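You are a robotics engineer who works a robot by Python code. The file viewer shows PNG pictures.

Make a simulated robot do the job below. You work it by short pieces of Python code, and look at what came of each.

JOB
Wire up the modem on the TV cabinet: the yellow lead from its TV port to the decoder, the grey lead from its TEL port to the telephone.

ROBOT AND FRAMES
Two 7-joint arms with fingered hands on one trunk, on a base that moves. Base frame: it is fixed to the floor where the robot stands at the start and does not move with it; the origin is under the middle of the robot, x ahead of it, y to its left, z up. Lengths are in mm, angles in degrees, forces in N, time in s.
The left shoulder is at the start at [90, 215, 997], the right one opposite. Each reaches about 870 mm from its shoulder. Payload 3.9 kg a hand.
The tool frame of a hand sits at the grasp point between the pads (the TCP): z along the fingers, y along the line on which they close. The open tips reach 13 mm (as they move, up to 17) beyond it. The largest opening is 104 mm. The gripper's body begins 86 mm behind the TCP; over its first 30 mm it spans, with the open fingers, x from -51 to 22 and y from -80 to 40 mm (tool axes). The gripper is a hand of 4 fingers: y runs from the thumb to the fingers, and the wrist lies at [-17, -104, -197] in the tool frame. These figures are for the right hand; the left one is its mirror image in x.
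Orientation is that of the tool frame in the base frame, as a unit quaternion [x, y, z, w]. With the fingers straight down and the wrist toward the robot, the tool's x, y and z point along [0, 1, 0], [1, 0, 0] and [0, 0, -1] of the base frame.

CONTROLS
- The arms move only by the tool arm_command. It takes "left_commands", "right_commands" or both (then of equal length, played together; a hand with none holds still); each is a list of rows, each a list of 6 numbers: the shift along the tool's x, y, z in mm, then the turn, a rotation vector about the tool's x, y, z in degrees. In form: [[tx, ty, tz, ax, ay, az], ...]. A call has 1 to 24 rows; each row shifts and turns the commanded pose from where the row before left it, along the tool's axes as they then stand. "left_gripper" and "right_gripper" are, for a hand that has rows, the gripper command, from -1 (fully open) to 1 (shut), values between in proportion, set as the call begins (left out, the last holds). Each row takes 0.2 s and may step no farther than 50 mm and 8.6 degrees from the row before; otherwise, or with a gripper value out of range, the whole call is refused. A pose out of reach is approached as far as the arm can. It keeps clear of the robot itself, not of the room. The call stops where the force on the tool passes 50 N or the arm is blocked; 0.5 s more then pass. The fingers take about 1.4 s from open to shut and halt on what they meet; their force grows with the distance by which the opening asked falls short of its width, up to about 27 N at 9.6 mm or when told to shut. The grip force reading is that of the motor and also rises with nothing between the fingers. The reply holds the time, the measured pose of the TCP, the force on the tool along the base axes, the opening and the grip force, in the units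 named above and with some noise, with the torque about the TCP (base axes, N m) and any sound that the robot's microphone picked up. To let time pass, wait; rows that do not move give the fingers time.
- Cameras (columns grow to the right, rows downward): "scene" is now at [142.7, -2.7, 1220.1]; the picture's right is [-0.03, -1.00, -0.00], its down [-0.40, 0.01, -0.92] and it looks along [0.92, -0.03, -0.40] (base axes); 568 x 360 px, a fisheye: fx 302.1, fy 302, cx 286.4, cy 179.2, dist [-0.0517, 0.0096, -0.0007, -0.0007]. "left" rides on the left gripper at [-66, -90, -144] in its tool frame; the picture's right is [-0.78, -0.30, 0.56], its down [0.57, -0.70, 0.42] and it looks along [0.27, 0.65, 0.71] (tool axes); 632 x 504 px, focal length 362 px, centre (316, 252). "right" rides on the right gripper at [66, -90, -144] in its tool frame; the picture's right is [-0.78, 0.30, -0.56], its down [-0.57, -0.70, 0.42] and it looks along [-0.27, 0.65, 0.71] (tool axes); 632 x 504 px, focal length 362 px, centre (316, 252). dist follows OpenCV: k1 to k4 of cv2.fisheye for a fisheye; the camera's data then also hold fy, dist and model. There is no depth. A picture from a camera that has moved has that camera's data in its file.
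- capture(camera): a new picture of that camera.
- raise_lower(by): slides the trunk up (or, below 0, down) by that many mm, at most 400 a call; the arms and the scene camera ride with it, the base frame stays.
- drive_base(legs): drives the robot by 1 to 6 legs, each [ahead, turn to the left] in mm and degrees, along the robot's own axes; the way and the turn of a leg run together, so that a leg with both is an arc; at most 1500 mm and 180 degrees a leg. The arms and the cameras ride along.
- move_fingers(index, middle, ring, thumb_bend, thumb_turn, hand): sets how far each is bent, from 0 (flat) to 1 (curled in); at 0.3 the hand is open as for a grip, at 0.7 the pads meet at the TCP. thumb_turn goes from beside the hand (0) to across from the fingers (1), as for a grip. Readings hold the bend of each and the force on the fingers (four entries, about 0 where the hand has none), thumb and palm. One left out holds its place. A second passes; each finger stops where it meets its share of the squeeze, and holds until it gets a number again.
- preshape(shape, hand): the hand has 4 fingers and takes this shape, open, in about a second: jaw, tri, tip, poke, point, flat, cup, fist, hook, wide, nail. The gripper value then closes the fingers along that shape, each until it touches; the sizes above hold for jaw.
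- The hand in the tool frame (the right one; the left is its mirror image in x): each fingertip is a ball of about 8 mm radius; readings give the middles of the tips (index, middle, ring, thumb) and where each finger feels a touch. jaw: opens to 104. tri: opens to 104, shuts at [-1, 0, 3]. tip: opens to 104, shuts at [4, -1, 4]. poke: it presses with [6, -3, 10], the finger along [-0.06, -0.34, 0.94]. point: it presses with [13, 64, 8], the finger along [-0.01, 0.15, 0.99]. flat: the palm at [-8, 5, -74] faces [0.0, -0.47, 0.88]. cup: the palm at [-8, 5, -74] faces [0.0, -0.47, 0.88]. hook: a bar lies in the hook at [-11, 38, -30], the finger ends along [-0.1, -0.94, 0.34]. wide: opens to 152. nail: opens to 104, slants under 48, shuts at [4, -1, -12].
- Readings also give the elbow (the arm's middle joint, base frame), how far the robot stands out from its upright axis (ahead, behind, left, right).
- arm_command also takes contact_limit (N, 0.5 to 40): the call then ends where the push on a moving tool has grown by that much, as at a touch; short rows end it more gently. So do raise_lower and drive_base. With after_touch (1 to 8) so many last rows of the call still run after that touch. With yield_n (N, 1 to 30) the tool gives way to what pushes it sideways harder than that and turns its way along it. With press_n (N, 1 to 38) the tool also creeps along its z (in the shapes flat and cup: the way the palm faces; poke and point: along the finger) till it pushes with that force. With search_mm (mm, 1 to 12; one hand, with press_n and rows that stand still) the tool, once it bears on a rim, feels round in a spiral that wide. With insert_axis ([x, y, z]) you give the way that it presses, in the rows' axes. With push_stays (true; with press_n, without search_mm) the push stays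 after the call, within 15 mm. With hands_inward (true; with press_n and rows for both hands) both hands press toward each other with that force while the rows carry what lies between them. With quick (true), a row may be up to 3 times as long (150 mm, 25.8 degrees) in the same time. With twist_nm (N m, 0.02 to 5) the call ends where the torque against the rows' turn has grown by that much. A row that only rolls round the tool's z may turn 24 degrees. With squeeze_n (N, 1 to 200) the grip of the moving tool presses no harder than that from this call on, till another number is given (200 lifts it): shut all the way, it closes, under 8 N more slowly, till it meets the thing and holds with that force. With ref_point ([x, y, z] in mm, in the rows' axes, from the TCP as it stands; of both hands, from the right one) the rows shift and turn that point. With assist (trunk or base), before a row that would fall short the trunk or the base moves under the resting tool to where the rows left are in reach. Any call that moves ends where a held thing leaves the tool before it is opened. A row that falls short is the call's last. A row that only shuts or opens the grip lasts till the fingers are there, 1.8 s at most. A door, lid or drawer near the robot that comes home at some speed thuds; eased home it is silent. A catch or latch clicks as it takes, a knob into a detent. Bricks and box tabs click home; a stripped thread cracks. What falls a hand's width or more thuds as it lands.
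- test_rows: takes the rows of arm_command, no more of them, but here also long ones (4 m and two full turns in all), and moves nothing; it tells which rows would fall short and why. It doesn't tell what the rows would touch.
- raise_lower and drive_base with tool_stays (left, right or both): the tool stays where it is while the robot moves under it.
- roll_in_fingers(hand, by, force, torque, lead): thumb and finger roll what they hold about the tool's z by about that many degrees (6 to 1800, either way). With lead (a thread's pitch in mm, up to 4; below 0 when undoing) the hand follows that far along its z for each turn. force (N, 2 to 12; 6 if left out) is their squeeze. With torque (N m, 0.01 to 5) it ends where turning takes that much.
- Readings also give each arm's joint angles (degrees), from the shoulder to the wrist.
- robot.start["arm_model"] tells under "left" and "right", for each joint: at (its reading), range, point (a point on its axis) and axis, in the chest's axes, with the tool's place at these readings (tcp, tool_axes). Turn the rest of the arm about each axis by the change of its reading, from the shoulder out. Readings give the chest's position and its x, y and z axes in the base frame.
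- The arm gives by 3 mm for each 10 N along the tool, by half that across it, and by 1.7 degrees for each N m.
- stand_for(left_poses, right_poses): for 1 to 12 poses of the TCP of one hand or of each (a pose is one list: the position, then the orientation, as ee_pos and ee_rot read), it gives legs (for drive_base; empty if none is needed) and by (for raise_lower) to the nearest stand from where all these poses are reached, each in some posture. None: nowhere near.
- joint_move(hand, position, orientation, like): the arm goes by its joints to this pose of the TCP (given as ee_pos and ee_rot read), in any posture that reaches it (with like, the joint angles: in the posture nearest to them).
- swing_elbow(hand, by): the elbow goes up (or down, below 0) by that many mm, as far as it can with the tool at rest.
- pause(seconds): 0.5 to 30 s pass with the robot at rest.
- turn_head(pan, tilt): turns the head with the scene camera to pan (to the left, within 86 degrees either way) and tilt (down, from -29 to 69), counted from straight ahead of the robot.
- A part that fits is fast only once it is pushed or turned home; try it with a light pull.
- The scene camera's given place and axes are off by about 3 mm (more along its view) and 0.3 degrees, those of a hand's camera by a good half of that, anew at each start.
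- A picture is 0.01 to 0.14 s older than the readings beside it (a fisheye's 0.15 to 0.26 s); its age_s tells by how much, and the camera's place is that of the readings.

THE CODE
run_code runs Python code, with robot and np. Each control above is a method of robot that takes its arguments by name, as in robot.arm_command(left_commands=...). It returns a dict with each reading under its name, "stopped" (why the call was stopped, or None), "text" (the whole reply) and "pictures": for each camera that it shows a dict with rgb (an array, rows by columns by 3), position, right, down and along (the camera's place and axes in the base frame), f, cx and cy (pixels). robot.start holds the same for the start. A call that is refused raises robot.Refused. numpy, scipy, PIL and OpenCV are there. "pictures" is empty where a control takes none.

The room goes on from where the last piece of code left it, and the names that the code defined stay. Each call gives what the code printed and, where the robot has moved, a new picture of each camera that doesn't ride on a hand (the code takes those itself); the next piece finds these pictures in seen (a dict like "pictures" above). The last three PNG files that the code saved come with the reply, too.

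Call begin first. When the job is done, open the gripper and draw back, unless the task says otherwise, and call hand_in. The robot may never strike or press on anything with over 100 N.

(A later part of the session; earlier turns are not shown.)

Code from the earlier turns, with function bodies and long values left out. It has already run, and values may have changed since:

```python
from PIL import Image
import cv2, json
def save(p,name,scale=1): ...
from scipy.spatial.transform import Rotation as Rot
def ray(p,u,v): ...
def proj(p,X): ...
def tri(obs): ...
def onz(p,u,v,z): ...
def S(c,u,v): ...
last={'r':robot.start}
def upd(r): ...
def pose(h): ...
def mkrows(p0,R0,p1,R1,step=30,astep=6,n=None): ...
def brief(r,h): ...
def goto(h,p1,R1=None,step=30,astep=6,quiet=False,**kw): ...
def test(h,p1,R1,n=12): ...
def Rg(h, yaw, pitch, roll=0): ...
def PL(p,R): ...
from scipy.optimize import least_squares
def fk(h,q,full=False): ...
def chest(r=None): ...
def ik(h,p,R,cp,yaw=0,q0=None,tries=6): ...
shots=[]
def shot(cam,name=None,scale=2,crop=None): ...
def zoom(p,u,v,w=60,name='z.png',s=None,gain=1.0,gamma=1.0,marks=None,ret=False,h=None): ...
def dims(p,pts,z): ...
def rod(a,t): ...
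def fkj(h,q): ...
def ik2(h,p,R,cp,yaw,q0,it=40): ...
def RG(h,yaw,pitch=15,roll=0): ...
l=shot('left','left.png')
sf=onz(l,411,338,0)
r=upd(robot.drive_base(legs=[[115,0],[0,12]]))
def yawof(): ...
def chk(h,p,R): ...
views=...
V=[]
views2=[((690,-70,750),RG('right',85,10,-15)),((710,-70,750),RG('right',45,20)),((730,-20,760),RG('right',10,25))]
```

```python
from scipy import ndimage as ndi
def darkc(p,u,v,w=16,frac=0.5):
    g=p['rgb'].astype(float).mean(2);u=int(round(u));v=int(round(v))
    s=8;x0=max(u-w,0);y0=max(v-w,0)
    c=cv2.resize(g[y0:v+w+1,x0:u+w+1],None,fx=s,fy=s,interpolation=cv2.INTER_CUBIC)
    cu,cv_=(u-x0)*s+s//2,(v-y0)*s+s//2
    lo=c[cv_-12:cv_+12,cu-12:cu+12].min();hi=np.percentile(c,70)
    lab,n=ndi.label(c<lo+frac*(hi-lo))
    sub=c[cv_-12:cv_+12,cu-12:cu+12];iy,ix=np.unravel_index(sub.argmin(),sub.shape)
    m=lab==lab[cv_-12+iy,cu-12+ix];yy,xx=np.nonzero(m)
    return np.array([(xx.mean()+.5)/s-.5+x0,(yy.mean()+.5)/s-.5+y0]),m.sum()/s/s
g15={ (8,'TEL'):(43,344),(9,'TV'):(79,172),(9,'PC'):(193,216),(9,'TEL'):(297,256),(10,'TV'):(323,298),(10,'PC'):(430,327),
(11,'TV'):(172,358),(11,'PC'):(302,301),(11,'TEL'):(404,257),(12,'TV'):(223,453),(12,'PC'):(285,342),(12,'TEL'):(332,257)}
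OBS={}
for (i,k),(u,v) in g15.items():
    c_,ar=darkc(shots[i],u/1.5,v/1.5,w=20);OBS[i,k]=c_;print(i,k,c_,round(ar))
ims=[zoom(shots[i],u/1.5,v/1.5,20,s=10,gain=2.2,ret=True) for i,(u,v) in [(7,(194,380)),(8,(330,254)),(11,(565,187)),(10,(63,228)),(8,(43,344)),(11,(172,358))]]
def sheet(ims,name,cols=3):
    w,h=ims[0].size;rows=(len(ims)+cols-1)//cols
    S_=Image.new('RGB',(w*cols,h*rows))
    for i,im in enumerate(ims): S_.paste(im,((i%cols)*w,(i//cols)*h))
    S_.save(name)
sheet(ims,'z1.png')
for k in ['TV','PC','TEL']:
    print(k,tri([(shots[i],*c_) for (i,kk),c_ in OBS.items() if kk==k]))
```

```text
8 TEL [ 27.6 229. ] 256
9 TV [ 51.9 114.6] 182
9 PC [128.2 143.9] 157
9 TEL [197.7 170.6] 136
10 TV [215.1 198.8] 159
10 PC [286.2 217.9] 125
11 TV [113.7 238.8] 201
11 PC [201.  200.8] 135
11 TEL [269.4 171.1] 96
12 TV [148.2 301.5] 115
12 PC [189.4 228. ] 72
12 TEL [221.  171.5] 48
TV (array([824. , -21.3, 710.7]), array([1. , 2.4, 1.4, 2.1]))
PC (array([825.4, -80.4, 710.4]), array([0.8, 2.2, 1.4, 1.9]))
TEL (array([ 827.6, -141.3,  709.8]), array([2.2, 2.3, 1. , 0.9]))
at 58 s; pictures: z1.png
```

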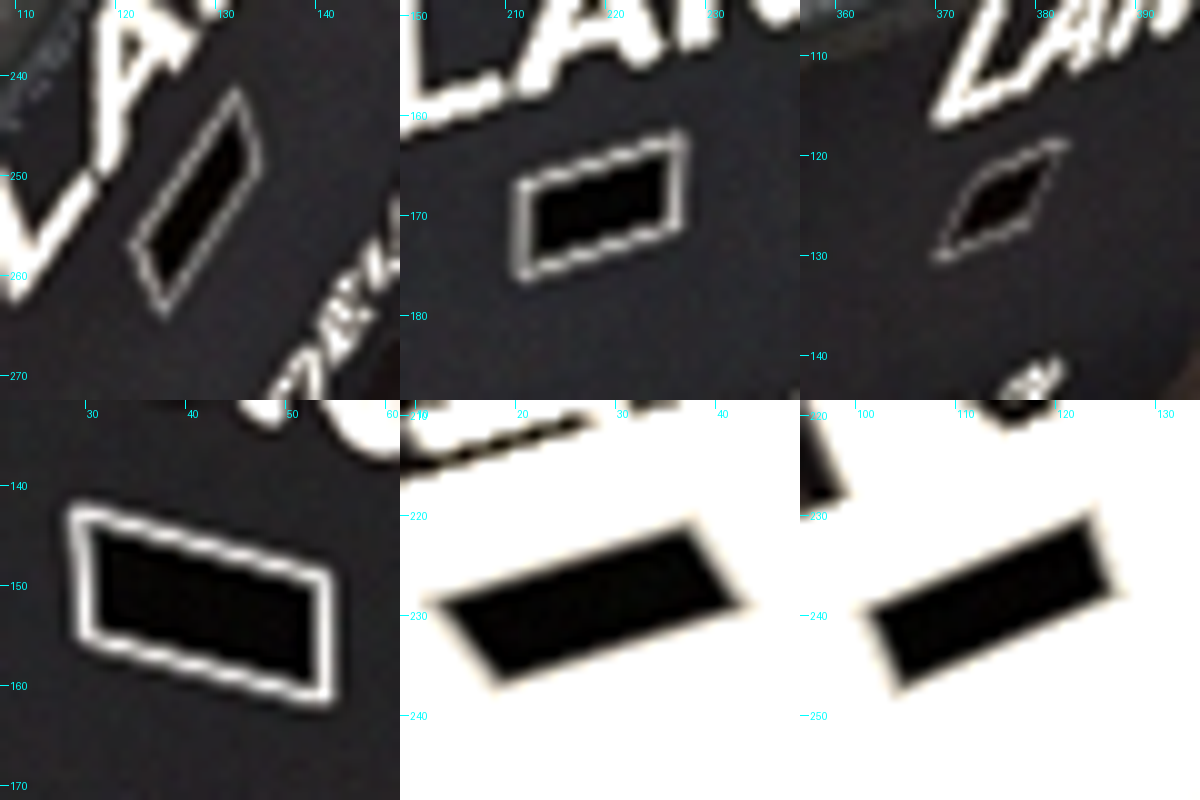

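```python
OBS[7,'LAN']=np.array([128.2,252.8]);OBS[8,'LAN']=np.array([219.2,169.1]);OBS[11,'LAN']=np.array([376.3,124.4]);OBS[10,'LIGNE']=np.array([41.7,151.9])
ims=[zoom(shots[i],u/1.5,v/1.5,40,s=5,gain=1.5,ret=True) for i,(u,v) in [(11,(72,235)),(11,(392,142)),(12,(85,395)),(12,(268,162)),(10,(332,190)),(9,(100,76))]]
sheet(ims,'z1.png')
CAL={'right':np.zeros(8),'left':np.zeros(8)}
def corr(p,x=None):
    if p.get('model')=='fisheye': return p
    x=CAL[p['cam']] if x is None else x
    M=np.c_[p['right'],p['down'],p['along']];U,_,Vt=np.linalg.svd(M);M=U@Vt
    q=dict(p);q['position']=p['position']+M@x[:3]
    M2=M@Rot.from_rotvec(np.radians(x[3:6])).as_matrix()
    q['right'],q['down'],q['along']=M2.T;q['f']=p['f']*(1+x[6]/100);q['k1']=x[7]/100
    return q
def cproj(p,X,x=None):
    q=corr(p,x)
    if q.get('model')=='fisheye': return proj(q,X)
    X=np.atleast_2d(np.array(X,float))-q['position'];z=X@q['along']
    a_=X@q['right']/z;b_=X@q['down']/z;k=1+q['k1']*(a_**2+b_**2)
    return np.squeeze(np.c_[q['cx']+q['f']*a_*k,q['cy']+q['f']*b_*k])
def bundle(OBS,cams=('right',),free=(1.5,1.5,1.5,.2,.2,.2,1e-3,1e-3),X0=None):
    keys=sorted({k for i,k in OBS if sum(kk==k for _,kk in OBS)>=2})
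    X0=np.array([tri([(shots[i],*c_) for (i,kk),c_ in OBS.items() if kk==k])[0] for k in keys])
    ob=[(i,keys.index(k),c_) for (i,k),c_ in OBS.items() if k in keys]
    n=8*len(cams)
    def f(x):
        X=x[n:].reshape(-1,3);xs={c:x[8*j:8*j+8] for j,c in enumerate(cams)}
        return np.r_[np.concatenate([(cproj(shots[i],X[j],xs[shots[i]['cam']])-c_)/0.3 for i,j,c_ in ob]),x[:n]/np.tile(free,len(cams))]
    o=least_squares(f,np.r_[np.zeros(n),X0.ravel()],loss='soft_l1',f_scale=2)
    res=o.fun[:-n].reshape(-1,2)*0.3
    sd=np.sqrt(np.diag(np.linalg.inv(o.jac.T@o.jac)))
    return {c:o.x[8*j:8*j+8] for j,c in enumerate(cams)},dict(zip(keys,o.x[n:].reshape(-1,3))),{(i,keys[j]):r_ for (i,j,c_),r_ in zip(ob,res)},sd
np.set_printoptions(precision=2,suppress=True)
for free in [(1.5,1.5,1.5,.2,.2,.2,1e-3,1e-3),(2,2,2,.3,.3,.3,1,2)]:
    cal,X,res,sd=bundle(OBS,free=free);print(cal,X,sd,'rms',np.sqrt(np.mean(np.array(list(res.values()))**2)));print(res)
```

```text
{'right': array([ 1.09,  2.4 ,  2.4 , -0.54, -0.14, -0.4 ,  0.  , -0.  ])} {'LAN': array([ 831.32, -273.25,  699.61]), 'PC': array([825.43, -81.69, 702.44]), 'TEL': array([ 827.05, -141.83,  701.72]), 'TV': array([824.26, -21.84, 702.5 ])} [0.74 0.84 1.01 0.21 0.15 0.1  0.   0.   0.52 0.41 1.62 0.37 0.27 1.23
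 0.34 0.26 1.23 0.43 0.28 1.27] rms 0.45549192986339787
{(8, 'TEL'): array([-0.65, -0.03]), (9, 'TV'): array([0.04, 0.1 ]), (9, 'PC'): array([0.02, 0.18]), (9, 'TEL'): array([0.29, 0.8 ]), (10, 'TV'): array([-0.28, -1.32]), (10, 'PC'): array([-0.32, -1.13]), (11, 'TV'): array([0.93, 0.18]), (11, 'PC'): array([0.58, 0.23]), (11, 'TEL'): array([0.38, 0.27]), (12, 'TV'): array([-0.18,  0.12]), (12, 'PC'): array([-0.13, -0.02]), (12, 'TEL'): array([-0.23, -0.26]), (7, 'LAN'): array([ 0.18, -0.12]), (8, 'LAN'): array([-0.2 , -0.16]), (11, 'LAN'): array([-0.07,  0.19])}
{'right': array([ 1.56,  2.5 ,  0.88, -0.57, -0.3 , -0.46,  1.03, -0.15])} {'LAN': array([ 831.96, -273.64,  697.81]), 'PC': array([825.58, -81.77, 701.6 ]), 'TEL': array([ 827.12, -141.67,  701.04]), 'TV': array([824.35, -21.85, 701.76])} [0.97 0.96 1.72 0.24 0.2  0.11 0.54 0.52 0.57 0.42 1.73 0.42 0.28 1.31
 0.35 0.25 1.3  0.55 0.31 1.48] rms 0.42389908304724244
{(8, 'TEL'): array([-0.35, -0.05]), (9, 'TV'): array([0.12, 0.06]), (9, 'PC'): array([-0.  ,  0.18]), (9, 'TEL'): array([0.01, 0.58]), (10, 'TV'): array([-0.42, -1.28]), (10, 'PC'): array([-0.26, -0.98]), (11, 'TV'): array([1.1 , 0.16]), (11, 'PC'): array([0.61, 0.21]), (11, 'TEL'): array([0.34, 0.17]), (12, 'TV'): array([-0.14,  0.14]), (12, 'PC'): array([-0.16,  0.01]), (12, 'TEL'): array([-0.23, -0.29]), (7, 'LAN'): array([-0.07, -0.07]), (8, 'LAN'): array([-0.05, -0.  ]), (11, 'LAN'): array([0.11, 0.14])}
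at 58 s; pictures: z1.png
```

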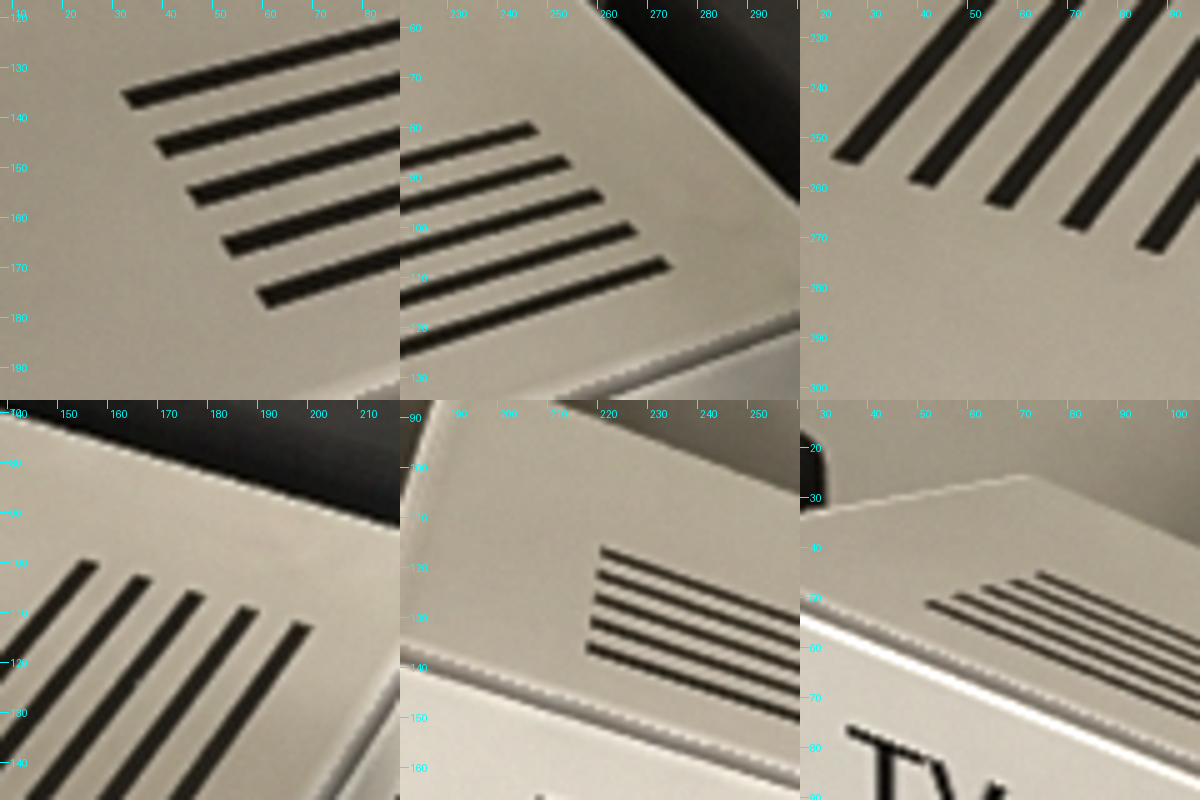

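```python
def zp(u0,v0,w,s,X,Y): return np.array([X/s-.5+u0-w,Y/s-.5+v0-w])
def add(i,uv,col,row,k,X,Y):
    u0,v0=int(round(uv[0]/1.5)),int(round(uv[1]/1.5));OBS[i,k]=zp(u0,v0,40,5,X-400*col,Y-400*row)
add(11,(72,235),0,0,'vL0',126,101);add(11,(72,235),0,0,'vL4',262,299)
add(11,(392,142),1,0,'vR0',535,127);add(11,(392,142),1,0,'vR4',668,262)
add(12,(85,395),2,0,'vL0',844,161);add(12,(85,395),2,0,'vL4',1148,251)
add(12,(268,162),0,1,'vR0',91,561);add(12,(268,162),0,1,'vR4',303,624)
add(10,(332,190),1,1,'vL0',601,552);add(10,(332,190),1,1,'vL4',587,647)
add(9,(100,76),2,1,'vL0',1037,574);add(9,(100,76),2,1,'vL4',926,604)
for free in [(1.5,1.5,1.5,.2,.2,.2,1e-3,1e-3),(2,2,2,.3,.3,.3,1,2)]:
    cal,X,res,sd=bundle(OBS,free=free);print(cal,X,sd[:8],'rms',np.sqrt(np.mean(np.array(list(res.values()))**2)));print(res)
for p in shots:
    if p['cam']=='right':
        tp,tR=p['tool'];M=np.c_[p['right'],p['down'],p['along']]
        print(p['id'],tR.inv().apply(p['position']-tp),np.degrees((tR.inv()*Rot.from_matrix(M)).as_rotvec()))
```

```text
{'right': array([ 1.21,  4.07,  3.13, -0.18, -0.2 , -0.33, -0.  ,  0.  ])} {'LAN': array([ 831.34, -273.27,  699.86]), 'PC': array([825.23, -81.5 , 702.83]), 'TEL': array([ 827.03, -141.83,  701.8 ]), 'TV': array([823.84, -21.76, 703.  ]), 'vL0': array([872.84, -11.03, 746.24]), 'vL4': array([841.12, -11.72, 746.08]), 'vR0': array([ 875.28, -148.9 ,  746.8 ]), 'vR4': array([ 844.2 , -150.24,  746.12])} [0.55 0.46 0.93 0.12 0.13 0.07 0.   0.  ] rms 0.5101583317994358
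{(8, 'TEL'): array([-1.09, -0.2 ]), (9, 'TV'): array([-0.11,  0.26]), (9, 'PC'): array([-0.11,  0.32]), (9, 'TEL'): array([0.42, 1.24]), (10, 'TV'): array([-0.24, -1.33]), (10, 'PC'): array([-0.19, -1.1 ]), (11, 'TV'): array([0.62, 0.05]), (11, 'PC'): array([0.45, 0.11]), (11, 'TEL'): array([0.51, 0.32]), (12, 'TV'): array([-0.13,  0.06]), (12, 'PC'): array([-0.11, -0.02]), (12, 'TEL'): array([-0.14, -0.08]), (7, 'LAN'): array([-0.07, -0.1 ]), (8, 'LAN'): array([-0.1 , -0.17]), (11, 'LAN'): array([0.16, 0.43]), (11, 'vL0'): array([0.94, 0.24]), (11, 'vL4'): array([0.56, 0.47]), (11, 'vR0'): array([-0.1 ,  0.24]), (11, 'vR4'): array([-0.09,  0.24]), (12, 'vL0'): array([-0.28,  0.09]), (12, 'vL4'): array([-0.25,  0.  ]), (12, 'vR0'): array([-0.01, -0.26]), (12, 'vR4'): array([-0.02, -0.26]), (10, 'vL0'): array([-0.1 , -1.62]), (10, 'vL4'): array([-0.14, -1.4 ]), (9, 'vL0'): array([-0.1 ,  0.07]), (9, 'vL4'): array([0.07, 0.01])}
{'right': array([ 1.88,  3.89,  5.48, -0.38, -0.41, -0.39, -0.61,  0.42])} {'LAN': array([ 831.64, -273.19,  698.09]), 'PC': array([825.39, -81.47, 701.37]), 'TEL': array([ 827.29, -141.78,  700.16]), 'TV': array([824.  , -21.83, 701.42]), 'vL0': array([872.9 , -11.31, 744.63]), 'vL4': array([841.24, -12.05, 744.47]), 'vR0': array([ 875.71, -149.2 ,  744.96]), 'vR4': array([ 844.6, -150.6,  744.3])} [0.76 0.53 2.15 0.16 0.17 0.07 0.58 0.42] rms 0.46700071621399675
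{(8, 'TEL'): array([-1.22, -0.32]), (9, 'TV'): array([-0.16,  0.31]), (9, 'PC'): array([-0.03,  0.31]), (9, 'TEL'): array([0.52, 1.39]), (10, 'TV'): array([-0.32, -1.11]), (10, 'PC'): array([-0.35, -1.07]), (11, 'TV'): array([0.59, 0.01]), (11, 'PC'): array([0.37, 0.04]), (11, 'TEL'): array([0.38, 0.3 ]), (12, 'TV'): array([-0.12, -0.01]), (12, 'PC'): array([-0.  , -0.02]), (12, 'TEL'): array([-0.01,  0.03]), (7, 'LAN'): array([-0.06, -0.09]), (8, 'LAN'): array([-0.09, -0.14]), (11, 'LAN'): array([0.14, 0.35]), (11, 'vL0'): array([0.8 , 0.32]), (11, 'vL4'): array([0.52, 0.56]), (11, 'vR0'): array([-0.08,  0.2 ]), (11, 'vR4'): array([-0.09,  0.22]), (12, 'vL0'): array([-0.32,  0.12]), (12, 'vL4'): array([-0.33, -0.06]), (12, 'vR0'): array([-0.01, -0.21]), (12, 'vR4'): array([-0.02, -0.24]), (10, 'vL0'): array([ 0.04, -1.25]), (10, 'vL4'): array([-0.05, -0.92]), (9, 'vL0'): array([-0.08,  0.01]), (9, 'vL4'): array([-0.03,  0.04])}
1 [  65.86  -91.72 -143.02] [-36.14  47.1  139.88]
4 [  65.9   -90.48 -143.87] [-36.11  47.14 139.7 ]
7 [  65.21  -89.54 -145.62] [-35.88  46.93 139.74]
8 [  64.56  -91.07 -143.43] [-36.16  47.17 139.67]
9 [  67.12  -91.09 -144.87] [-35.91  47.04 139.9 ]
10 [  64.33  -92.19 -144.44] [-35.86  46.71 139.73]
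11 [  64.91  -90.59 -143.4 ] [-36.12  47.02 139.92]
12 [  63.89  -88.78 -144.39] [-36.06  46.95 139.68]
at 58 s; pictures: none, as the robot has not moved
```

```python
rs=[p for p in shots if p['cam']=='right']
def Mof(p):
    M=np.c_[p['right'],p['down'],p['along']];U,_,Vt=np.linalg.svd(M);return U@Vt
CT={'right':(np.array([66,-90,-144.]),Rot.from_matrix([(p['tool'][1].inv()*Rot.from_matrix(Mof(p))).as_matrix() for p in rs]).mean())}
Mx=np.diag([-1,1,1.]);CT['left']=(np.array([-66,-90,-144.]),Rot.from_matrix(Mx@CT['right'][1].as_matrix()@Mx))
print(CT['left'][1].as_matrix().T)
orig={p['id']:dict(p) for p in shots}
def fromtool(p):
    q=dict(p);tp,tR=p['tool'];c,Rc=CT[p['cam']]
    q['position']=tp+tR.apply(c);q['right'],q['down'],q['along']=(tR*Rc).as_matrix().T;return q
keep=list(shots)
shots[:]=[fromtool(p) if p['cam']!='scene' else p for p in keep]
for free in [(1.5,1.5,1.5,.2,.2,.2,1e-3,1e-3),(2,2,2,.3,.3,.3,1,2)]:
    cal,X,res,sd=bundle(OBS,free=free);print(cal,X,sd[:8],'rms',np.sqrt(np.mean(np.array(list(res.values()))**2)))
print(res)
shots[:]=keep
for k in range(4):
    r=upd(robot.pause(seconds=0.5));p=robot.capture(camera='right')['pictures']['right'];print(r['right_ee_pos'],r['right_ee_rot'],p['position'],p['along']*100)
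```

```text
[[-0.78 -0.3   0.56]
 [ 0.57 -0.7   0.42]
 [ 0.26  0.65  0.71]]
{'right': array([ 0.66,  4.88,  0.86,  0.2 , -0.11,  0.35, -0.  ,  0.  ])} {'LAN': array([ 831.7 , -272.23,  705.16]), 'PC': array([828.33, -81.56, 705.22]), 'TEL': array([ 829.42, -141.75,  705.29]), 'TV': array([827.27, -21.36, 705.59]), 'vL0': array([876.21, -10.92, 749.45]), 'vL4': array([844.47, -11.38, 748.89]), 'vR0': array([ 877.79, -149.97,  750.14]), 'vR4': array([ 846.69, -151.33,  748.9 ])} [0.49 0.45 0.77 0.1  0.11 0.06 0.   0.  ] rms 0.23074537355888852
{'right': array([ 0.58,  4.76,  2.62,  0.12, -0.11,  0.35, -0.66,  0.03])} {'LAN': array([ 831.6 , -272.08,  705.02]), 'PC': array([828.33, -81.52, 704.89]), 'TEL': array([ 829.49, -141.77,  704.87]), 'TV': array([827.25, -21.36, 705.29]), 'vL0': array([875.95, -11.02, 749.23]), 'vL4': array([844.33, -11.51, 748.61]), 'vR0': array([ 877.9 , -150.07,  749.68]), 'vR4': array([ 846.8 , -151.46,  748.43])} [0.65 0.52 1.6  0.13 0.15 0.06 0.47 0.33] rms 0.21159529025314677
{(8, 'TEL'): array([0.12, 0.92]), (9, 'TV'): array([ 0.09, -0.06]), (9, 'PC'): array([ 0.14, -0.11]), (9, 'TEL'): array([ 0.35, -0.52]), (10, 'TV'): array([0. , 0.1]), (10, 'PC'): array([ 0.1 , -0.03]), (11, 'TV'): array([-0.06, -0.3 ]), (11, 'PC'): array([0.02, 0.02]), (11, 'TEL'): array([-0.03, -0.06]), (12, 'TV'): array([0.17, 0.27]), (12, 'PC'): array([0.01, 0.23]), (12, 'TEL'): array([-0.27, -0.03]), (7, 'LAN'): array([-0.12, -0.05]), (8, 'LAN'): array([-0.01,  0.04]), (11, 'LAN'): array([0.13, 0.1 ]), (11, 'vL0'): array([ 0.4 , -0.17]), (11, 'vL4'): array([-0.12, -0.08]), (11, 'vR0'): array([-0.08,  0.2 ]), (11, 'vR4'): array([-0.08,  0.2 ]), (12, 'vL0'): array([-0.13,  0.05]), (12, 'vL4'): array([ 0.08, -0.17]), (12, 'vR0'): array([-0.01, -0.21]), (12, 'vR4'): array([-0.01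, -0.21]), (10, 'vL0'): array([-0.29,  0.08]), (10, 'vL4'): array([-0.24,  0.29]), (9, 'vL0'): array([-0.17, -0.08]), (9, 'vL4'): array([ 0.05, -0.08])}
[729.6, -19.1, 759.0] [0.975, -0.049, 0.21, -0.048] [734.4  50.9 926. ] [  0.67 -55.96 -82.87]
[729.6, -19.1, 759.0] [0.975, -0.049, 0.21, -0.048] [734.4  50.9 926. ] [  0.67 -55.97 -82.87]
[729.6, -19.0, 759.0] [0.975, -0.049, 0.21, -0.048] [734.4  51.  926. ] [  0.67 -55.97 -82.87]
[729.6, -19.0, 759.0] [0.975, -0.049, 0.21, -0.048] [734.4  51.  926. ] [  0.67 -55.97 -82.87]
at 60 s; pictures: scene
```

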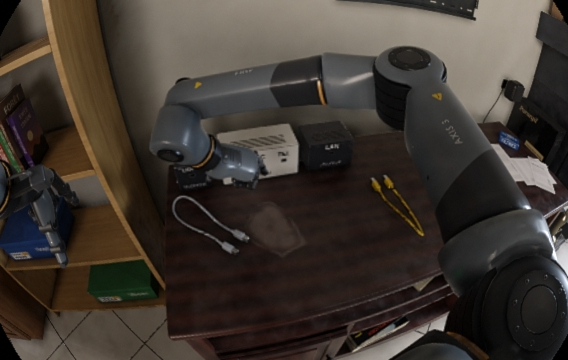

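```python
shots[:]=[fromtool(p) if p['cam']!='scene' else p for p in keep]
cal,X,res,sd=bundle(OBS,free=(3,3,3,.3,.3,.3,1e-3,1e-3));CAL.update(cal);print(cal,X)
def shot(cam,name=None,scale=2,settle=True):
    if settle and cam!='scene': upd(robot.pause(seconds=0.5))
    p=dict(robot.capture(camera=cam)['pictures'][cam]);p['cam']=cam
    if cam!='scene':
        p['tool']=pose(cam);p['tips']=np.array(last['r'][cam+'_fingertips']);p=fromtool(p)
    p['id']=len(shots);shots.append(p)
    if name: save(p,name,scale)
    print('shot',p['id'],cam);return p
def ctri(obs): return tri([(corr(p),u,v) for p,u,v in obs])
def conz(p,u,v,z): return onz(corr(p),u,v,z)
goto('right',(700,-200,790),RG('right',5,15))
goto('right',(700,-370,730),RG('right',40,15),right_gripper=0.4)
s1=shot('right','v0.png',1.5)
goto('right',(705,-365,715),RG('right',3,15))
s2=shot('right','v1.png',1.5)
print(last['r']['right_fingertips'])
```

```text
{'right': array([ 0.77,  5.15,  1.16,  0.23, -0.15,  0.35, -0.  ,  0.  ])} {'LAN': array([ 831.8 , -272.25,  704.88]), 'PC': array([828.32, -81.51, 705.08]), 'TEL': array([ 829.46, -141.72,  705.09]), 'TV': array([827.21, -21.33, 705.49]), 'vL0': array([876.11, -10.87, 749.33]), 'vL4': array([844.37, -11.35, 748.76]), 'vR0': array([ 877.89, -150.01,  749.88]), 'vR4': array([ 846.78, -151.38,  748.63])}
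right t 61.9 pos [701.1, -201.7, 790.6] F [-0.5, 0.3, -0.3] T [-0.01, -0.02, 0.01] open 103.8 ff [0.0, 0.0, 0.1, 0.0, 0.1, 0.1] stop None
  err [ 1.1 -1.7  0.6] 0.17 q [92.9, 76.4, -92.3, 99.4, -102.1, 102.6, -24.2]
   ["right joints allow a turn about the tool's z of: [210.0, -120.0]"]
right t 63.6 pos [698.5, -369.1, 729.7] F [0.1, 0.3, 0.4] T [-0.03, -0.03, -0.01] open 31.9 ff [0.0, 0.1, 0.1, 0.0, 0.0, 0.0] stop None
  err [-1.5  0.9 -0.3] 0.12 q [81.4, 108.3, -97.1, 108.7, -115.7, 62.6, -69.0]
   ["right joints allow a turn about the tool's z of: [280.0, -50.0]"]
shot 13 right
right t 66.1 pos [705.4, -365.4, 716.1] F [-0.1, 0.1, 0.2] T [0.01, -0.02, 0.01] open 31.7 ff [0.0, 0.0, 0.0, 0.0, 0.0, 0.1] stop None
  err [ 0.4 -0.4  1.1] 0.36 q [85.0, 92.5, -100.7, 97.1, -109.6, 84.0, -35.9]
   ["right joints allow a turn about the tool's z of: [220.0, -100.0]"]
shot 14 right
[[9.5, 21.9, 4.2], [-11.5, -3.4, -45.6], [-30.5, -6.6, -53.6], [0.1, -25.3, 3.1]]
at 67 s; pictures: scene, v0.png, v1.png
```

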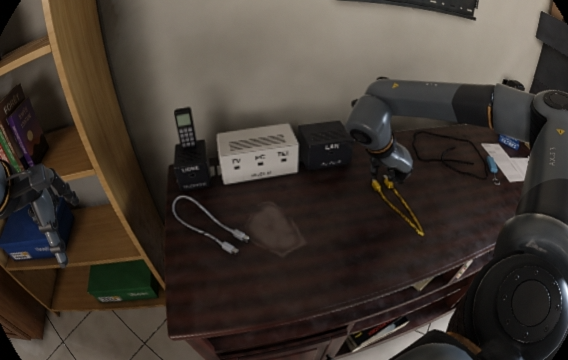

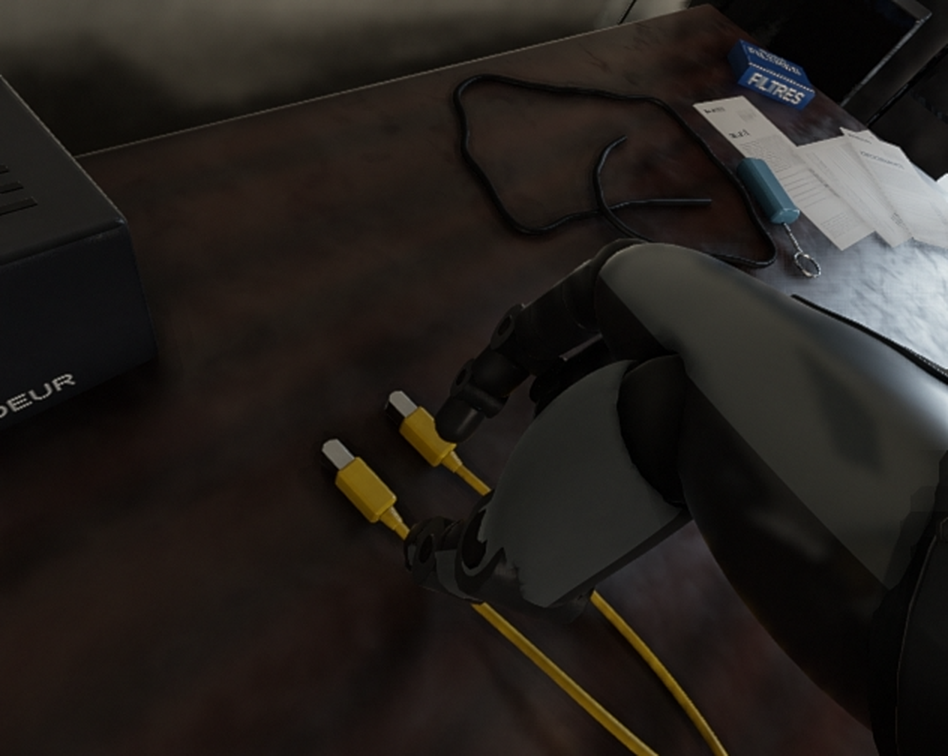

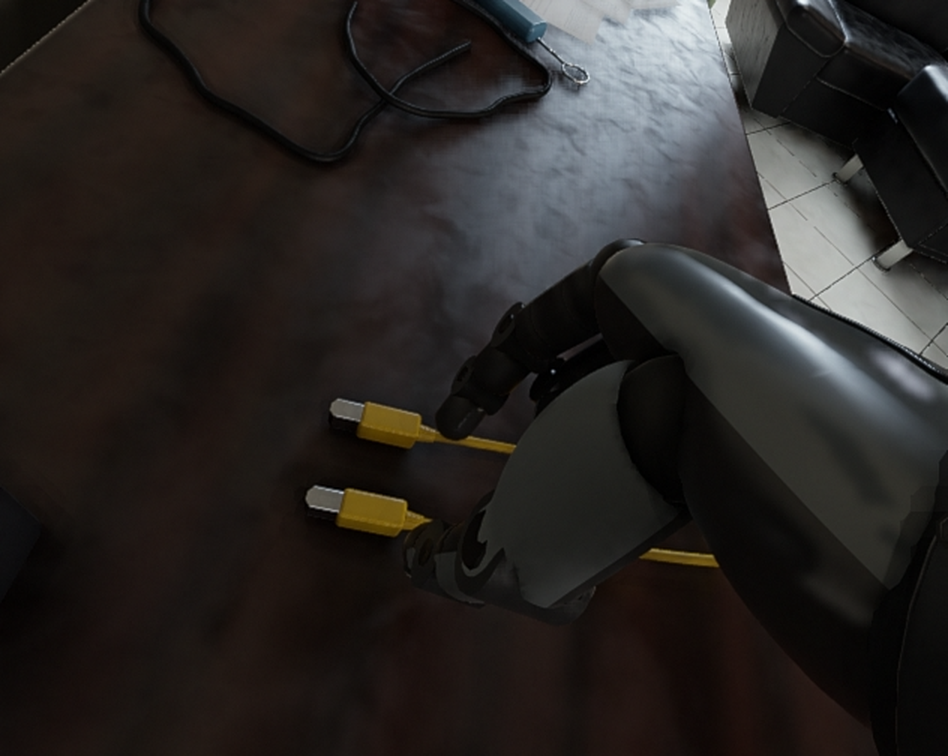

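```python
ims=[zoom(s1,242,322,40,s=7,gain=1.8,ret=True),zoom(s2,245,340,40,s=7,gain=1.8,ret=True,marks=[cproj(s2,s2['tool'][0]+s2['tool'][1].apply(t)) for t in s2['tips']]),zoom(shots[4],45,470*0.75,40,s=7,gain=1.8,ret=True),zoom(s2,290,320,80,s=3,gain=2.5,ret=True,marks=[cproj(s2,s2['tool'][0]+s2['tool'][1].apply(t)) for t in s2['tips']])]
sheet(ims,'z1.png',2)
```

```text
at 67 s; pictures: z1.png
```

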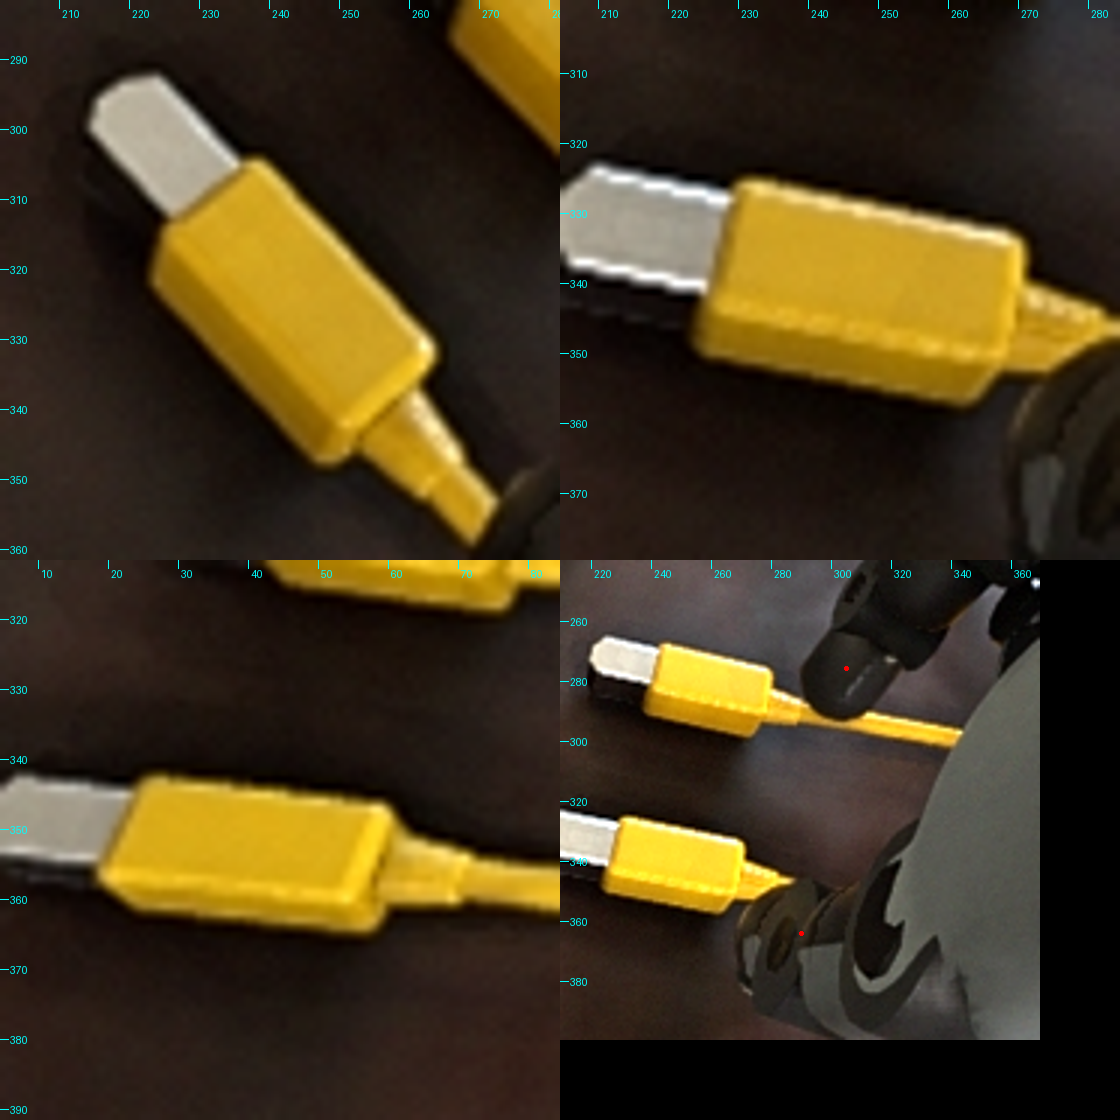

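```python
from scipy.spatial import ConvexHull
import itertools
def boxpts(x0,x1,W,H,b=0.8):
    P=[]
    for sx,sy,sz in itertools.product((-1,1),repeat=3):
        x=x1 if sx>0 else x0
        P+=[(x,sy*(W/2-b),sz*(H/2-b)),(x-sx*b,sy*W/2,sz*(H/2-b)),(x-sx*b,sy*(W/2-b),sz*H/2)]
    return np.array(P)
def conepts(x0,x1,r0,r1):
    t=np.linspace(0,2*np.pi,12,endpoint=False)
    return np.r_[np.c_[np.full(12,x0),r0*np.cos(t),r0*np.sin(t)],np.c_[np.full(12,x1),r1*np.cos(t),r1*np.sin(t)]]
def sdf(uv,G):
    eq=ConvexHull(uv).equations;return (G@eq[:,:2].T+eq[:,2]).max(1)
def PR(ypr): return Rot.from_euler('ZYX',ypr,degrees=True)
def yel(p):
    a_=p['rgb'].astype(float);return (a_[...,0]+a_[...,1])/2-a_[...,2]
def fit_yellow(views,x0,dims,fitdims=False,prior=None,verbose=True):
    # x0: centre xyz, yaw,pitch,roll
    data=[]
    for p in views:
        R=PR(x0[3:6]);L,W,H=dims
        uv=cproj(p,x0[:3]+R.apply(boxpts(-L/2,L/2,W,H)))
        lo=np.maximum(uv.min(0).astype(int)-8,0);hi=np.minimum(uv.max(0).astype(int)+9,[631,503])
        gx,gy=np.meshgrid(np.arange(lo[0],hi[0]),np.arange(lo[1],hi[1]));G=np.c_[gx.ravel(),gy.ravel()]
        Y=yel(p);Y=np.clip(Y,0,None);mx=ndi.maximum_filter(Y,5);thr=np.maximum(mx,35)
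        m=np.clip((Y/thr-0.2)/0.6,0,1)[G[:,1],G[:,0]]
        k=sdf(uv,G)<7
        k&=sdf(cproj(p,x0[:3]+R.apply(conepts(-L/2-2,-L/2-20,5.5,5.5))),G)>0
        data.append((p,G[k],m[k]))
    def f(x,sig):
        L,W,H=x[6:9] if fitdims else dims;R=PR(x[3:6]);out=[]
        for p,G,m in data:
            d=np.minimum(sdf(cproj(p,x[:3]+R.apply(boxpts(-L/2,L/2,W,H))),G),sdf(cproj(p,x[:3]+R.apply(conepts(-L/2,-L/2-7,3.8,2.8))),G))
            out.append(1/(1+np.exp(np.clip(d/sig,-30,30)))-m)
        if prior is not None: out.append((x[:6]-x0[:6])/np.array(prior))
        return np.concatenate(out)
    x=np.r_[x0,dims] if fitdims else np.array(x0,float)
    for sig in (1.5,0.6,0.3):
        o=least_squares(f,x,args=(sig,),diff_step=None,x_scale=1.0);x=o.x
    if verbose: print('fit',x,'cost',round(o.cost,1))
    return x
def overlay(p,x,dims,w=40,s=7,gain=1.8,nose=(13,9.5,8),extra=()):
    from PIL import ImageDraw
    R=PR(x[3:6]);L,W,H=dims;c=cproj(p,x[:3]+R.apply([4,0,0]));u,v=int(round(c[0])),int(round(c[1]))
    im=zoom(p,u,v,w,s=s,gain=gain,ret=True,marks=[cproj(p,e) for e in extra]);d=ImageDraw.Draw(im)
    for (xa,xb,ww,hh,col) in [(-L/2,L/2,W,H,(255,0,0)),(L/2,L/2+nose[0],nose[1],nose[2],(0,255,0))]:
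        C=np.array([(xx,sy*ww/2,sz*hh/2) for xx in (xa,xb) for sy in (-1,1) for sz in (-1,1)])
        uv=(cproj(p,x[:3]+R.apply(C))-[u-w,v-w]+.5)*s
        for i in range(8):
            for b_ in (1,2,4):
                if not i&b_: d.line([tuple(uv[i]),tuple(uv[i|b_])],fill=col)
    return im
c0=ctri([(s1,244,325),(s2,246,341),(shots[4],39,353)]);print(c0)
x=fit_yellow([s1,s2,shots[7]],np.r_[c0[0],3,0,0],(25,12,11),True)
x=fit_yellow([s1,s2,shots[7]],x[:6],x[6:],True)
xb=fit_yellow([shots[1],shots[4]],x[:6],x[6:],False)
xa=fit_yellow([s1,s2,shots[7],shots[1],shots[4]],x[:6],x[6:],True)
sheet([overlay(p,xa,xa[6:],s=5) for p in [s1,s2,shots[7],shots[1],shots[4],shots[12]]],'z1.png')
```

```text
(array([ 728.75, -364.36,  664.94]), array([1.75, 0.77, 2.18]))
fit [ 727.68 -364.03  661.69    1.32    0.9    -3.93   24.87   11.91   13.59] cost 36.8
fit [ 727.65 -364.    661.78    1.51    0.61   -3.8    24.91   11.81   13.77] cost 36.6
fit [ 727.05 -365.39  666.13    0.79   15.42   -1.55] cost 30.3
fit [ 727.75 -365.08  659.95    1.22    1.93   -3.94   25.28   11.72   15.08] cost 141.4
at 67 s; pictures: z1.png
```

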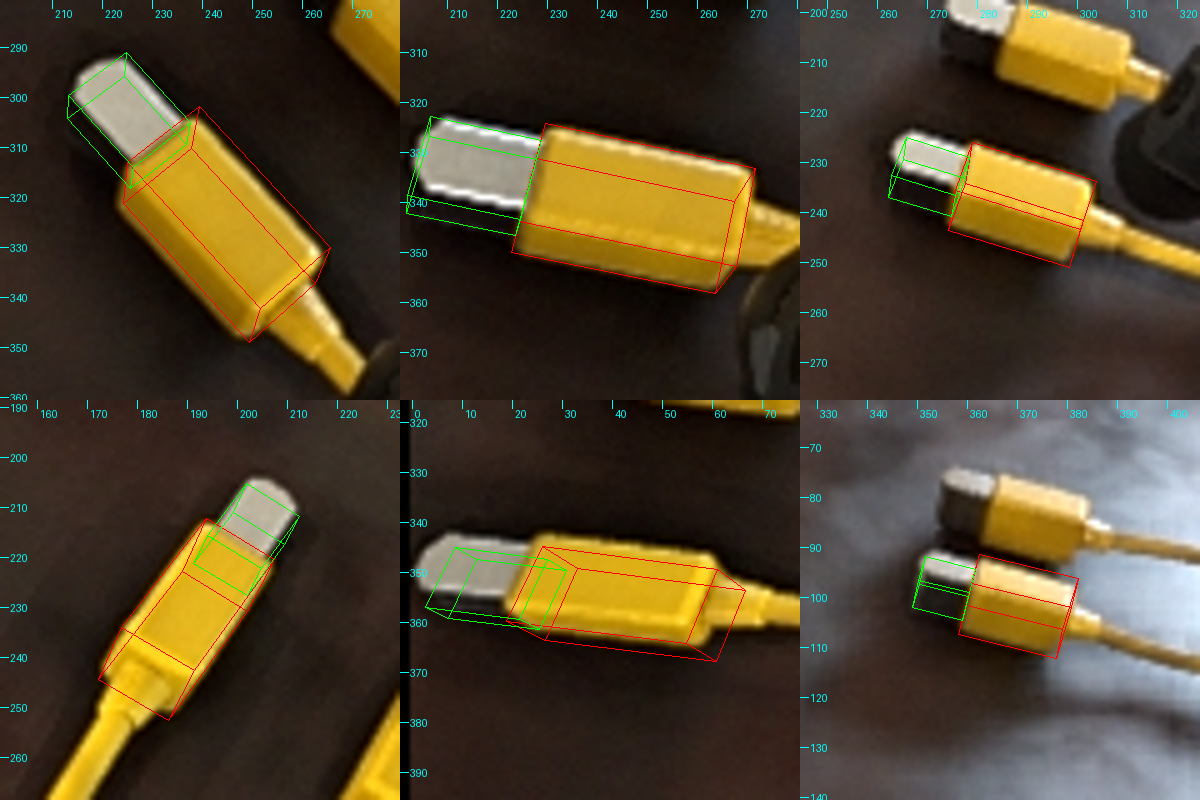

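```python
def onplane(p,u,v,P,n):
    o,d=ray(corr(p),u,v);return o+d*((P-o)@n)/(d@n)
nf=np.array([np.cos(np.radians(1.07)),np.sin(np.radians(1.07)),0])
for i,k,pts in [(8,'TEL',[(12,228.6),(37.5,220.7),(42.5,229),(18.3,236.8)]),(11,'TV',[(100.8,239.6),(123.2,229.8),(126.2,237.9),(104.5,247.3)]),(8,'LAN',[(210.9,166.8),(227.2,162.2),(226.8,171.3),(211,175.8)])]:
    print(k,[onplane(shots[i],u,v,X[k],nf)-X[k] for u,v in pts])
ims=[zoom(shots[12],395,430,40,s=7,gain=2.2,ret=True),zoom(shots[12],370,92,25,s=11,gain=2.2,ret=True),zoom(shots[10],130,468,40,s=7,gain=2.2,ret=True),zoom(shots[7],285,220,30,s=9,gain=3,gamma=0.7,ret=True)]
sheet(ims,'z1.png',2)
```

```text
TEL [array([-0.12,  6.21,  5.27]), array([ 0.13, -7.07,  5.24]), array([ 0.13, -6.85, -3.43]), array([-0.12,  6.25, -3.42])]
TV [array([-0.12,  6.67,  4.04]), array([ 0.13, -6.7 ,  4.21]), array([ 0.13, -6.83, -4.8 ]), array([-0.12,  6.54, -4.61])]
LAN [array([-0.13,  7.16,  5.48]), array([ 0.13, -6.85,  4.96]), array([ 0.13, -6.84, -5.16]), array([-0.13,  7.14, -4.44])]
at 67 s; pictures: z1.png
```

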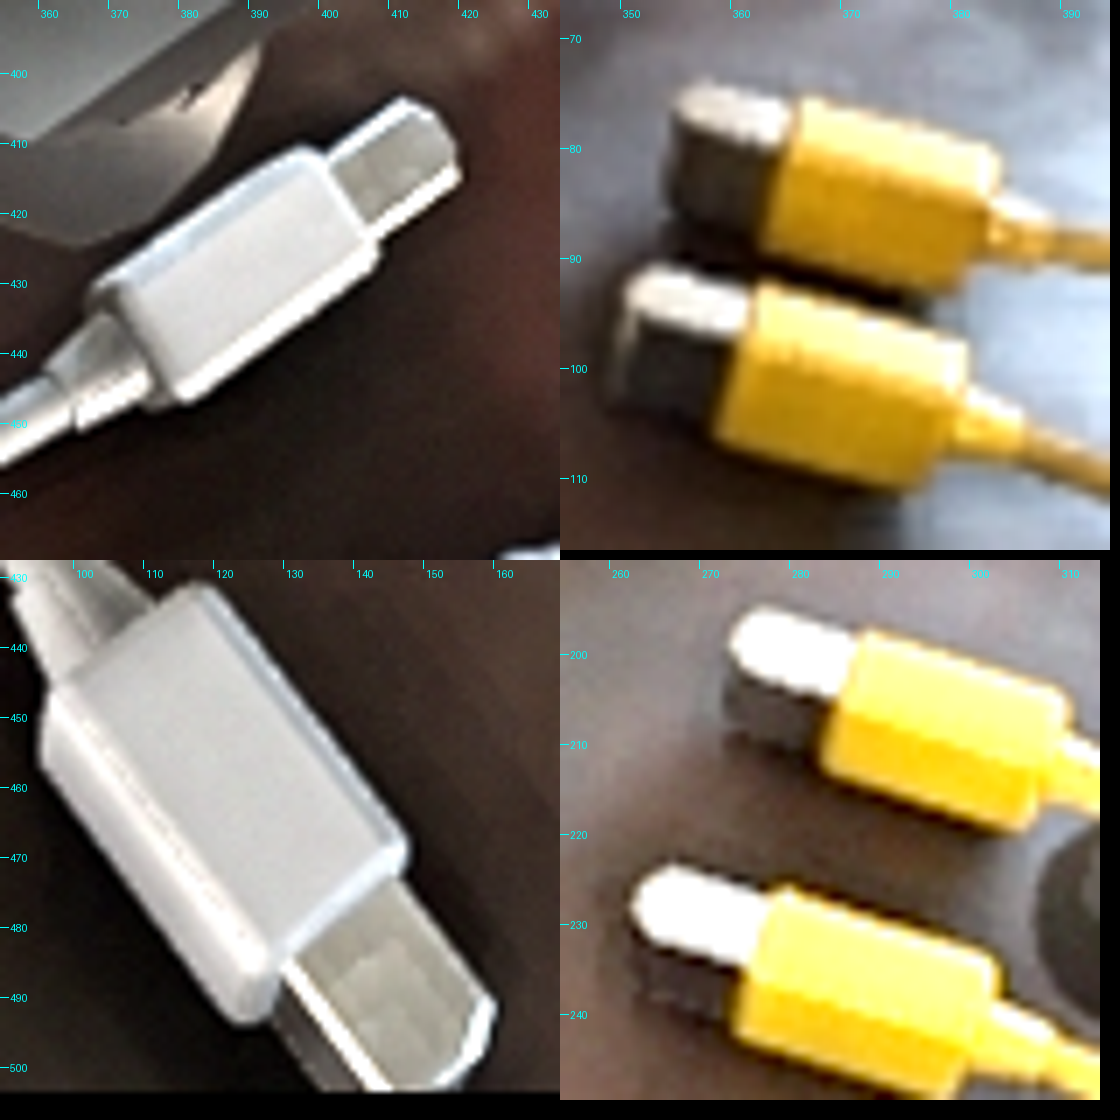

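```python
def path_ik(h,poses,n=8,q=None):
    p0,R0=pose(h);q=last['r'][h+'_joint angles'] if q is None else q
    for p1,R1 in poses:
        mm=99;ee=0;rv=(R0.inv()*R1).as_rotvec()
        for t in np.linspace(0,1,n+1)[1:]:
            e,q,m,pt=ik2(h,p0+(np.array(p1)-p0)*t,R0*Rot.from_rotvec(rv*t),chest()[0],yawof(),q,it=12);mm=min(mm,m);ee=max(ee,e)
        print(np.array(p1),'err',round(ee,1),'margin',round(mm),q.round(),'elbow',pt[3].round(),'wrist',pt[5].round());p0,R0=np.array(p1,float),R1
path_ik('right',[((727,-364,670),RG('right',1,25)),((720,-300,760),RG('right',1,25,45)),((720,-250,750),RG('right',1,25,90)),((800,-21,705),RG('right',1,25,90)),((800,92,705),RG('right',1,25,90)),((800,-272,705),RG('right',1,25,90))])
goto('right',(715,-305,715),RG('right',1,25))
goto('right',(715,-305,682))
r=goto('right',(715,-305,655),step=2,contact_limit=2.5)
print(r['text'])
```

```text
[ 727 -364  670] err 0.0 margin 31 [  71.   89.  -91.   97. -119.   78.  -23.] elbow [ 412. -432. 1027.] wrist [ 653. -260.  853.]
[ 720 -300  760] err 0.0 margin 40 [ 55. 106. -72.  95. -67.  59. -53.] elbow [ 336. -464. 1054.] wrist [ 648. -356.  964.]
[ 720 -250  750] err 0.0 margin 41 [ 27.  99. -63.  89.  -9.  55. -93.] elbow [ 340. -472. 1004.] wrist [ 651. -434.  855.]
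[800 -21 705] err 0.0 margin 52 [ 46.  64. -66.  76. -38.  40. -65.] elbow [ 451. -386.  898.] wrist [ 731. -205.  810.]
[800  92 705] err 0.0 margin 68 [ 54.  51. -70.  72. -47.  34. -53.] elbow [ 489. -325.  885.] wrist [731. -92. 810.]
[ 800 -272  705] err 0.0 margin 46 [ 32.  74. -54.  55. -26.  69. -88.] elbow [ 400. -433.  907.] wrist [ 731. -456.  810.]
right t 67.7 pos [716.3, -304.9, 714.3] F [0.5, -0.3, 0.2] T [0.03, 0.0, 0.0] open 31.7 ff [0.0, 0.1, 0.1, 0.0, 0.0, 0.1] stop None
  err [ 1.3  0.1 -0.7] 0.23 q [84.8, 87.0, -98.6, 102.6, -114.2, 85.3, -18.1]
   ["right joints allow a turn about the tool's z of: [190.0, -90.0]"]
right t 68.6 pos [714.4, -305.6, 681.8] F [-0.7, 0.8, -0.7] T [0.02, 0.03, -0.01] open 31.7 ff [0.0, 0.0, 0.1, 0.1, 0.1, 0.0] stop None
  err [-0.6 -0.6 -0.2] 0.0 q [81.5, 84.5, -99.4, 101.1, -116.0, 82.5, -15.4]
   ["right joints allow a turn about the tool's z of: [190.0, -70.0]"]
right t 71.1 pos [715.6, -304.8, 668.5] F [-0.6, -0.3, 1.2] T [-0.02, 0.04, -0.02] open 31.6 ff [0.6, 0.0, 0.0, 0.1, 0.1, 0.0] stop stopped in row 10 (right hand): the force on the tool changed by as much as was asked; the commanded pose now lies on the row's line, as far along as the tool got
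  err [ 0.6  0.2 13.5] 0.11 q [80.0, 83.0, -99.7, 99.9, -116.9, 81.2, -14.4]
   ["right joints allow a turn about the tool's z of: [190.0, -70.0]", "stopped in row 10 (right hand): the force on the tool changed by as much as was asked; the commanded pose now lies on the row's line, as far along as the tool got"]
clock: 71.1
left_ee_pos: [519.9, 259.2, 900.6]
left_ee_rot: [0.629, 0.777, 0.0, 0.0]
left_force: [0.7, -0.6, -0.4]
left_torque: [-0.04, -0.04, 0.0]
left_opening: 100.1
left_grip_force: 0.1
left_shape: tip
left_bend: [0.3, 0.93, 0.95, 0.2, 0.98]
left_finger forces: [0.0, 0.1, 0.0, 0.1, 0.1, 0.1]
left_fingertips: [[-11.4, 57.3, 3.0], [11.4, -3.2, -45.9], [29.5, -7.5, -54.3], [-0.2, -59.8, 0.7]]
left_joint angles: [88.7, 96.4, -64.0, 129.1, -94.3, 74.1, -122.3]
left_elbow: [181.9, 506.2, 1085.0]
right_ee_pos: [715.6, -304.8, 668.5]
right_ee_rot: [0.968, -0.125, 0.215, -0.03]
right_force: [-0.6, -0.3, 1.2]
right_torque: [-0.02, 0.04, -0.02]
right_opening: 31.6
right_grip_force: 0.1
right_shape: tip
right_bend: [0.59, 0.93, 0.95, 0.58, 1.0]
right_finger forces: [0.6, 0.0, 0.0, 0.1, 0.1, 0.0]
right_fingertips: [[9.5, 21.9, 4.2], [-11.5, -3.4, -45.6], [-30.5, -6.6, -53.6], [0.1, -25.3, 3.1]]
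right_touch: [[3.9, 23.9, 13.3], -, -, -]
right_joint angles: [80.0, 83.0, -99.7, 99.9, -116.9, 81.2, -14.4]
right_elbow: [435.5, -410.2, 1034.6]
right joints allow a turn about the tool's z of: [190.0, -70.0]
trunk travel left (down, up): [-424.0, 516.0]
robot x, y, heading: [115.9, 2.6, 11.7]
stands out: [576.0, 236.0, 554.0, 543.0]
chest position: [114.6, -0.1, 972.3]
chest axes: [[0.9783, 0.2073, 0.0], [-0.2073, 0.9783, -0.0001], [-0.0001, 0.0001, 1.0]]
head pan, tilt: [-25.0, 42.0]
stopped in row 10 (right hand): the force on the tool changed by as much as was asked; the commanded pose now lies on the row's line, as far along as the tool got
at 71 s; pictures: scene
```

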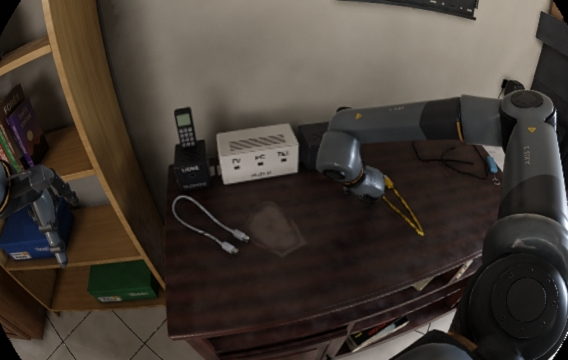

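```python
p,R=pose('right');print('table',p+R.apply([3.9,23.9,13.3]),[p+R.apply(t) for t in last['r']['right_fingertips']])
ZT=655.3
y1=fit_yellow([s1,s2,shots[7]],np.r_[727.6,-364,662,1.3,0,0],(25,11.8,14),False,prior=(9,9,9,9,.05,.05))
PC_={'right':np.array([4.2,-1.4,3.3]),'left':np.array([-4.2,-1.4,3.3])}
def pinch_to(h,P,R,**kw): return goto(h,np.array(P,float)-R.apply(PC_[h]),R,**kw)
goto('right',(715,-305,700))
Rp=RG('right',y1[3],25)
G=y1[:3]+PR(y1[3:6]).apply([-2,0,0]);print(G)
pinch_to('right',[G[0],G[1],700],Rp,right_gripper=0.5)
pinch_to('right',[G[0],G[1],680],Rp,step=10)
s3=shot('right','v0.png',1.5)
print([s3['tool'][0]+s3['tool'][1].apply(t) for t in s3['tips']])
overlay(s3,y1,(25,11.8,14),w=60,s=8,gain=2.2,nose=(13,8.3,12.4),extra=[s3['tool'][0]+s3['tool'][1].apply(t) for t in s3['tips']]).save('z1.png')
```

```text
table [ 719.18 -328.85  655.37] [array([ 720.69, -328.38,  666.13]), array([ 686.98, -298.78,  705.48]), array([ 667.67, -290.87,  705.32]), array([ 722.8 , -280.35,  668.56])]
fit [ 727.65 -364.18  661.36    1.49    0.     -0.01] cost 42.8
right t 72.0 pos [714.2, -306.4, 698.2] F [0.9, -0.5, 0.5] T [0.02, 0.03, 0.02] open 32.2 ff [0.0, 0.0, 0.1, 0.0, 0.0, 0.0] stop None
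  err [-0.8 -1.4 -1.8] 0.11 q [82.4, 86.1, -98.2, 102.3, -115.4, 84.0, -16.9]
   ["right joints allow a turn about the tool's z of: [190.0, -80.0]"]
[ 725.65 -364.23  661.36]
right t 72.9 pos [721.2, -364.7, 700.8] F [-0.8, -0.7, -0.6] T [0.01, -0.01, 0.01] open 24.6 ff [0.0, 0.0, 0.0, 0.0, 0.1, 0.0] stop None
  err [ 0.94 -0.1  -0.32] 0.22 q [80.5, 92.8, -98.3, 100.0, -116.2, 78.5, -24.6]
   ["right joints allow a turn about the tool's z of: [200.0, -80.0]"]
right t 73.8 pos [718.8, -365.0, 682.8] F [0.3, 0.3, -0.2] T [-0.01, -0.01, 0.02] open 27.1 ff [0.0, 0.1, 0.1, 0.1, 0.1, 0.1] stop None
  err [-1.46 -0.4   1.68] 0.38 q [78.6, 91.2, -98.8, 99.2, -117.5, 76.6, -23.1]
   ["right joints allow a turn about the tool's z of: [200.0, -70.0]"]
shot 15 right
[array([ 723.12, -386.58,  680.09]), array([ 690.27, -359.47,  720.45]), array([ 669.93, -351.67,  719.65]), array([ 723.9 , -343.86,  682.34])]
at 74 s; pictures: scene, v0.png, z1.png
```

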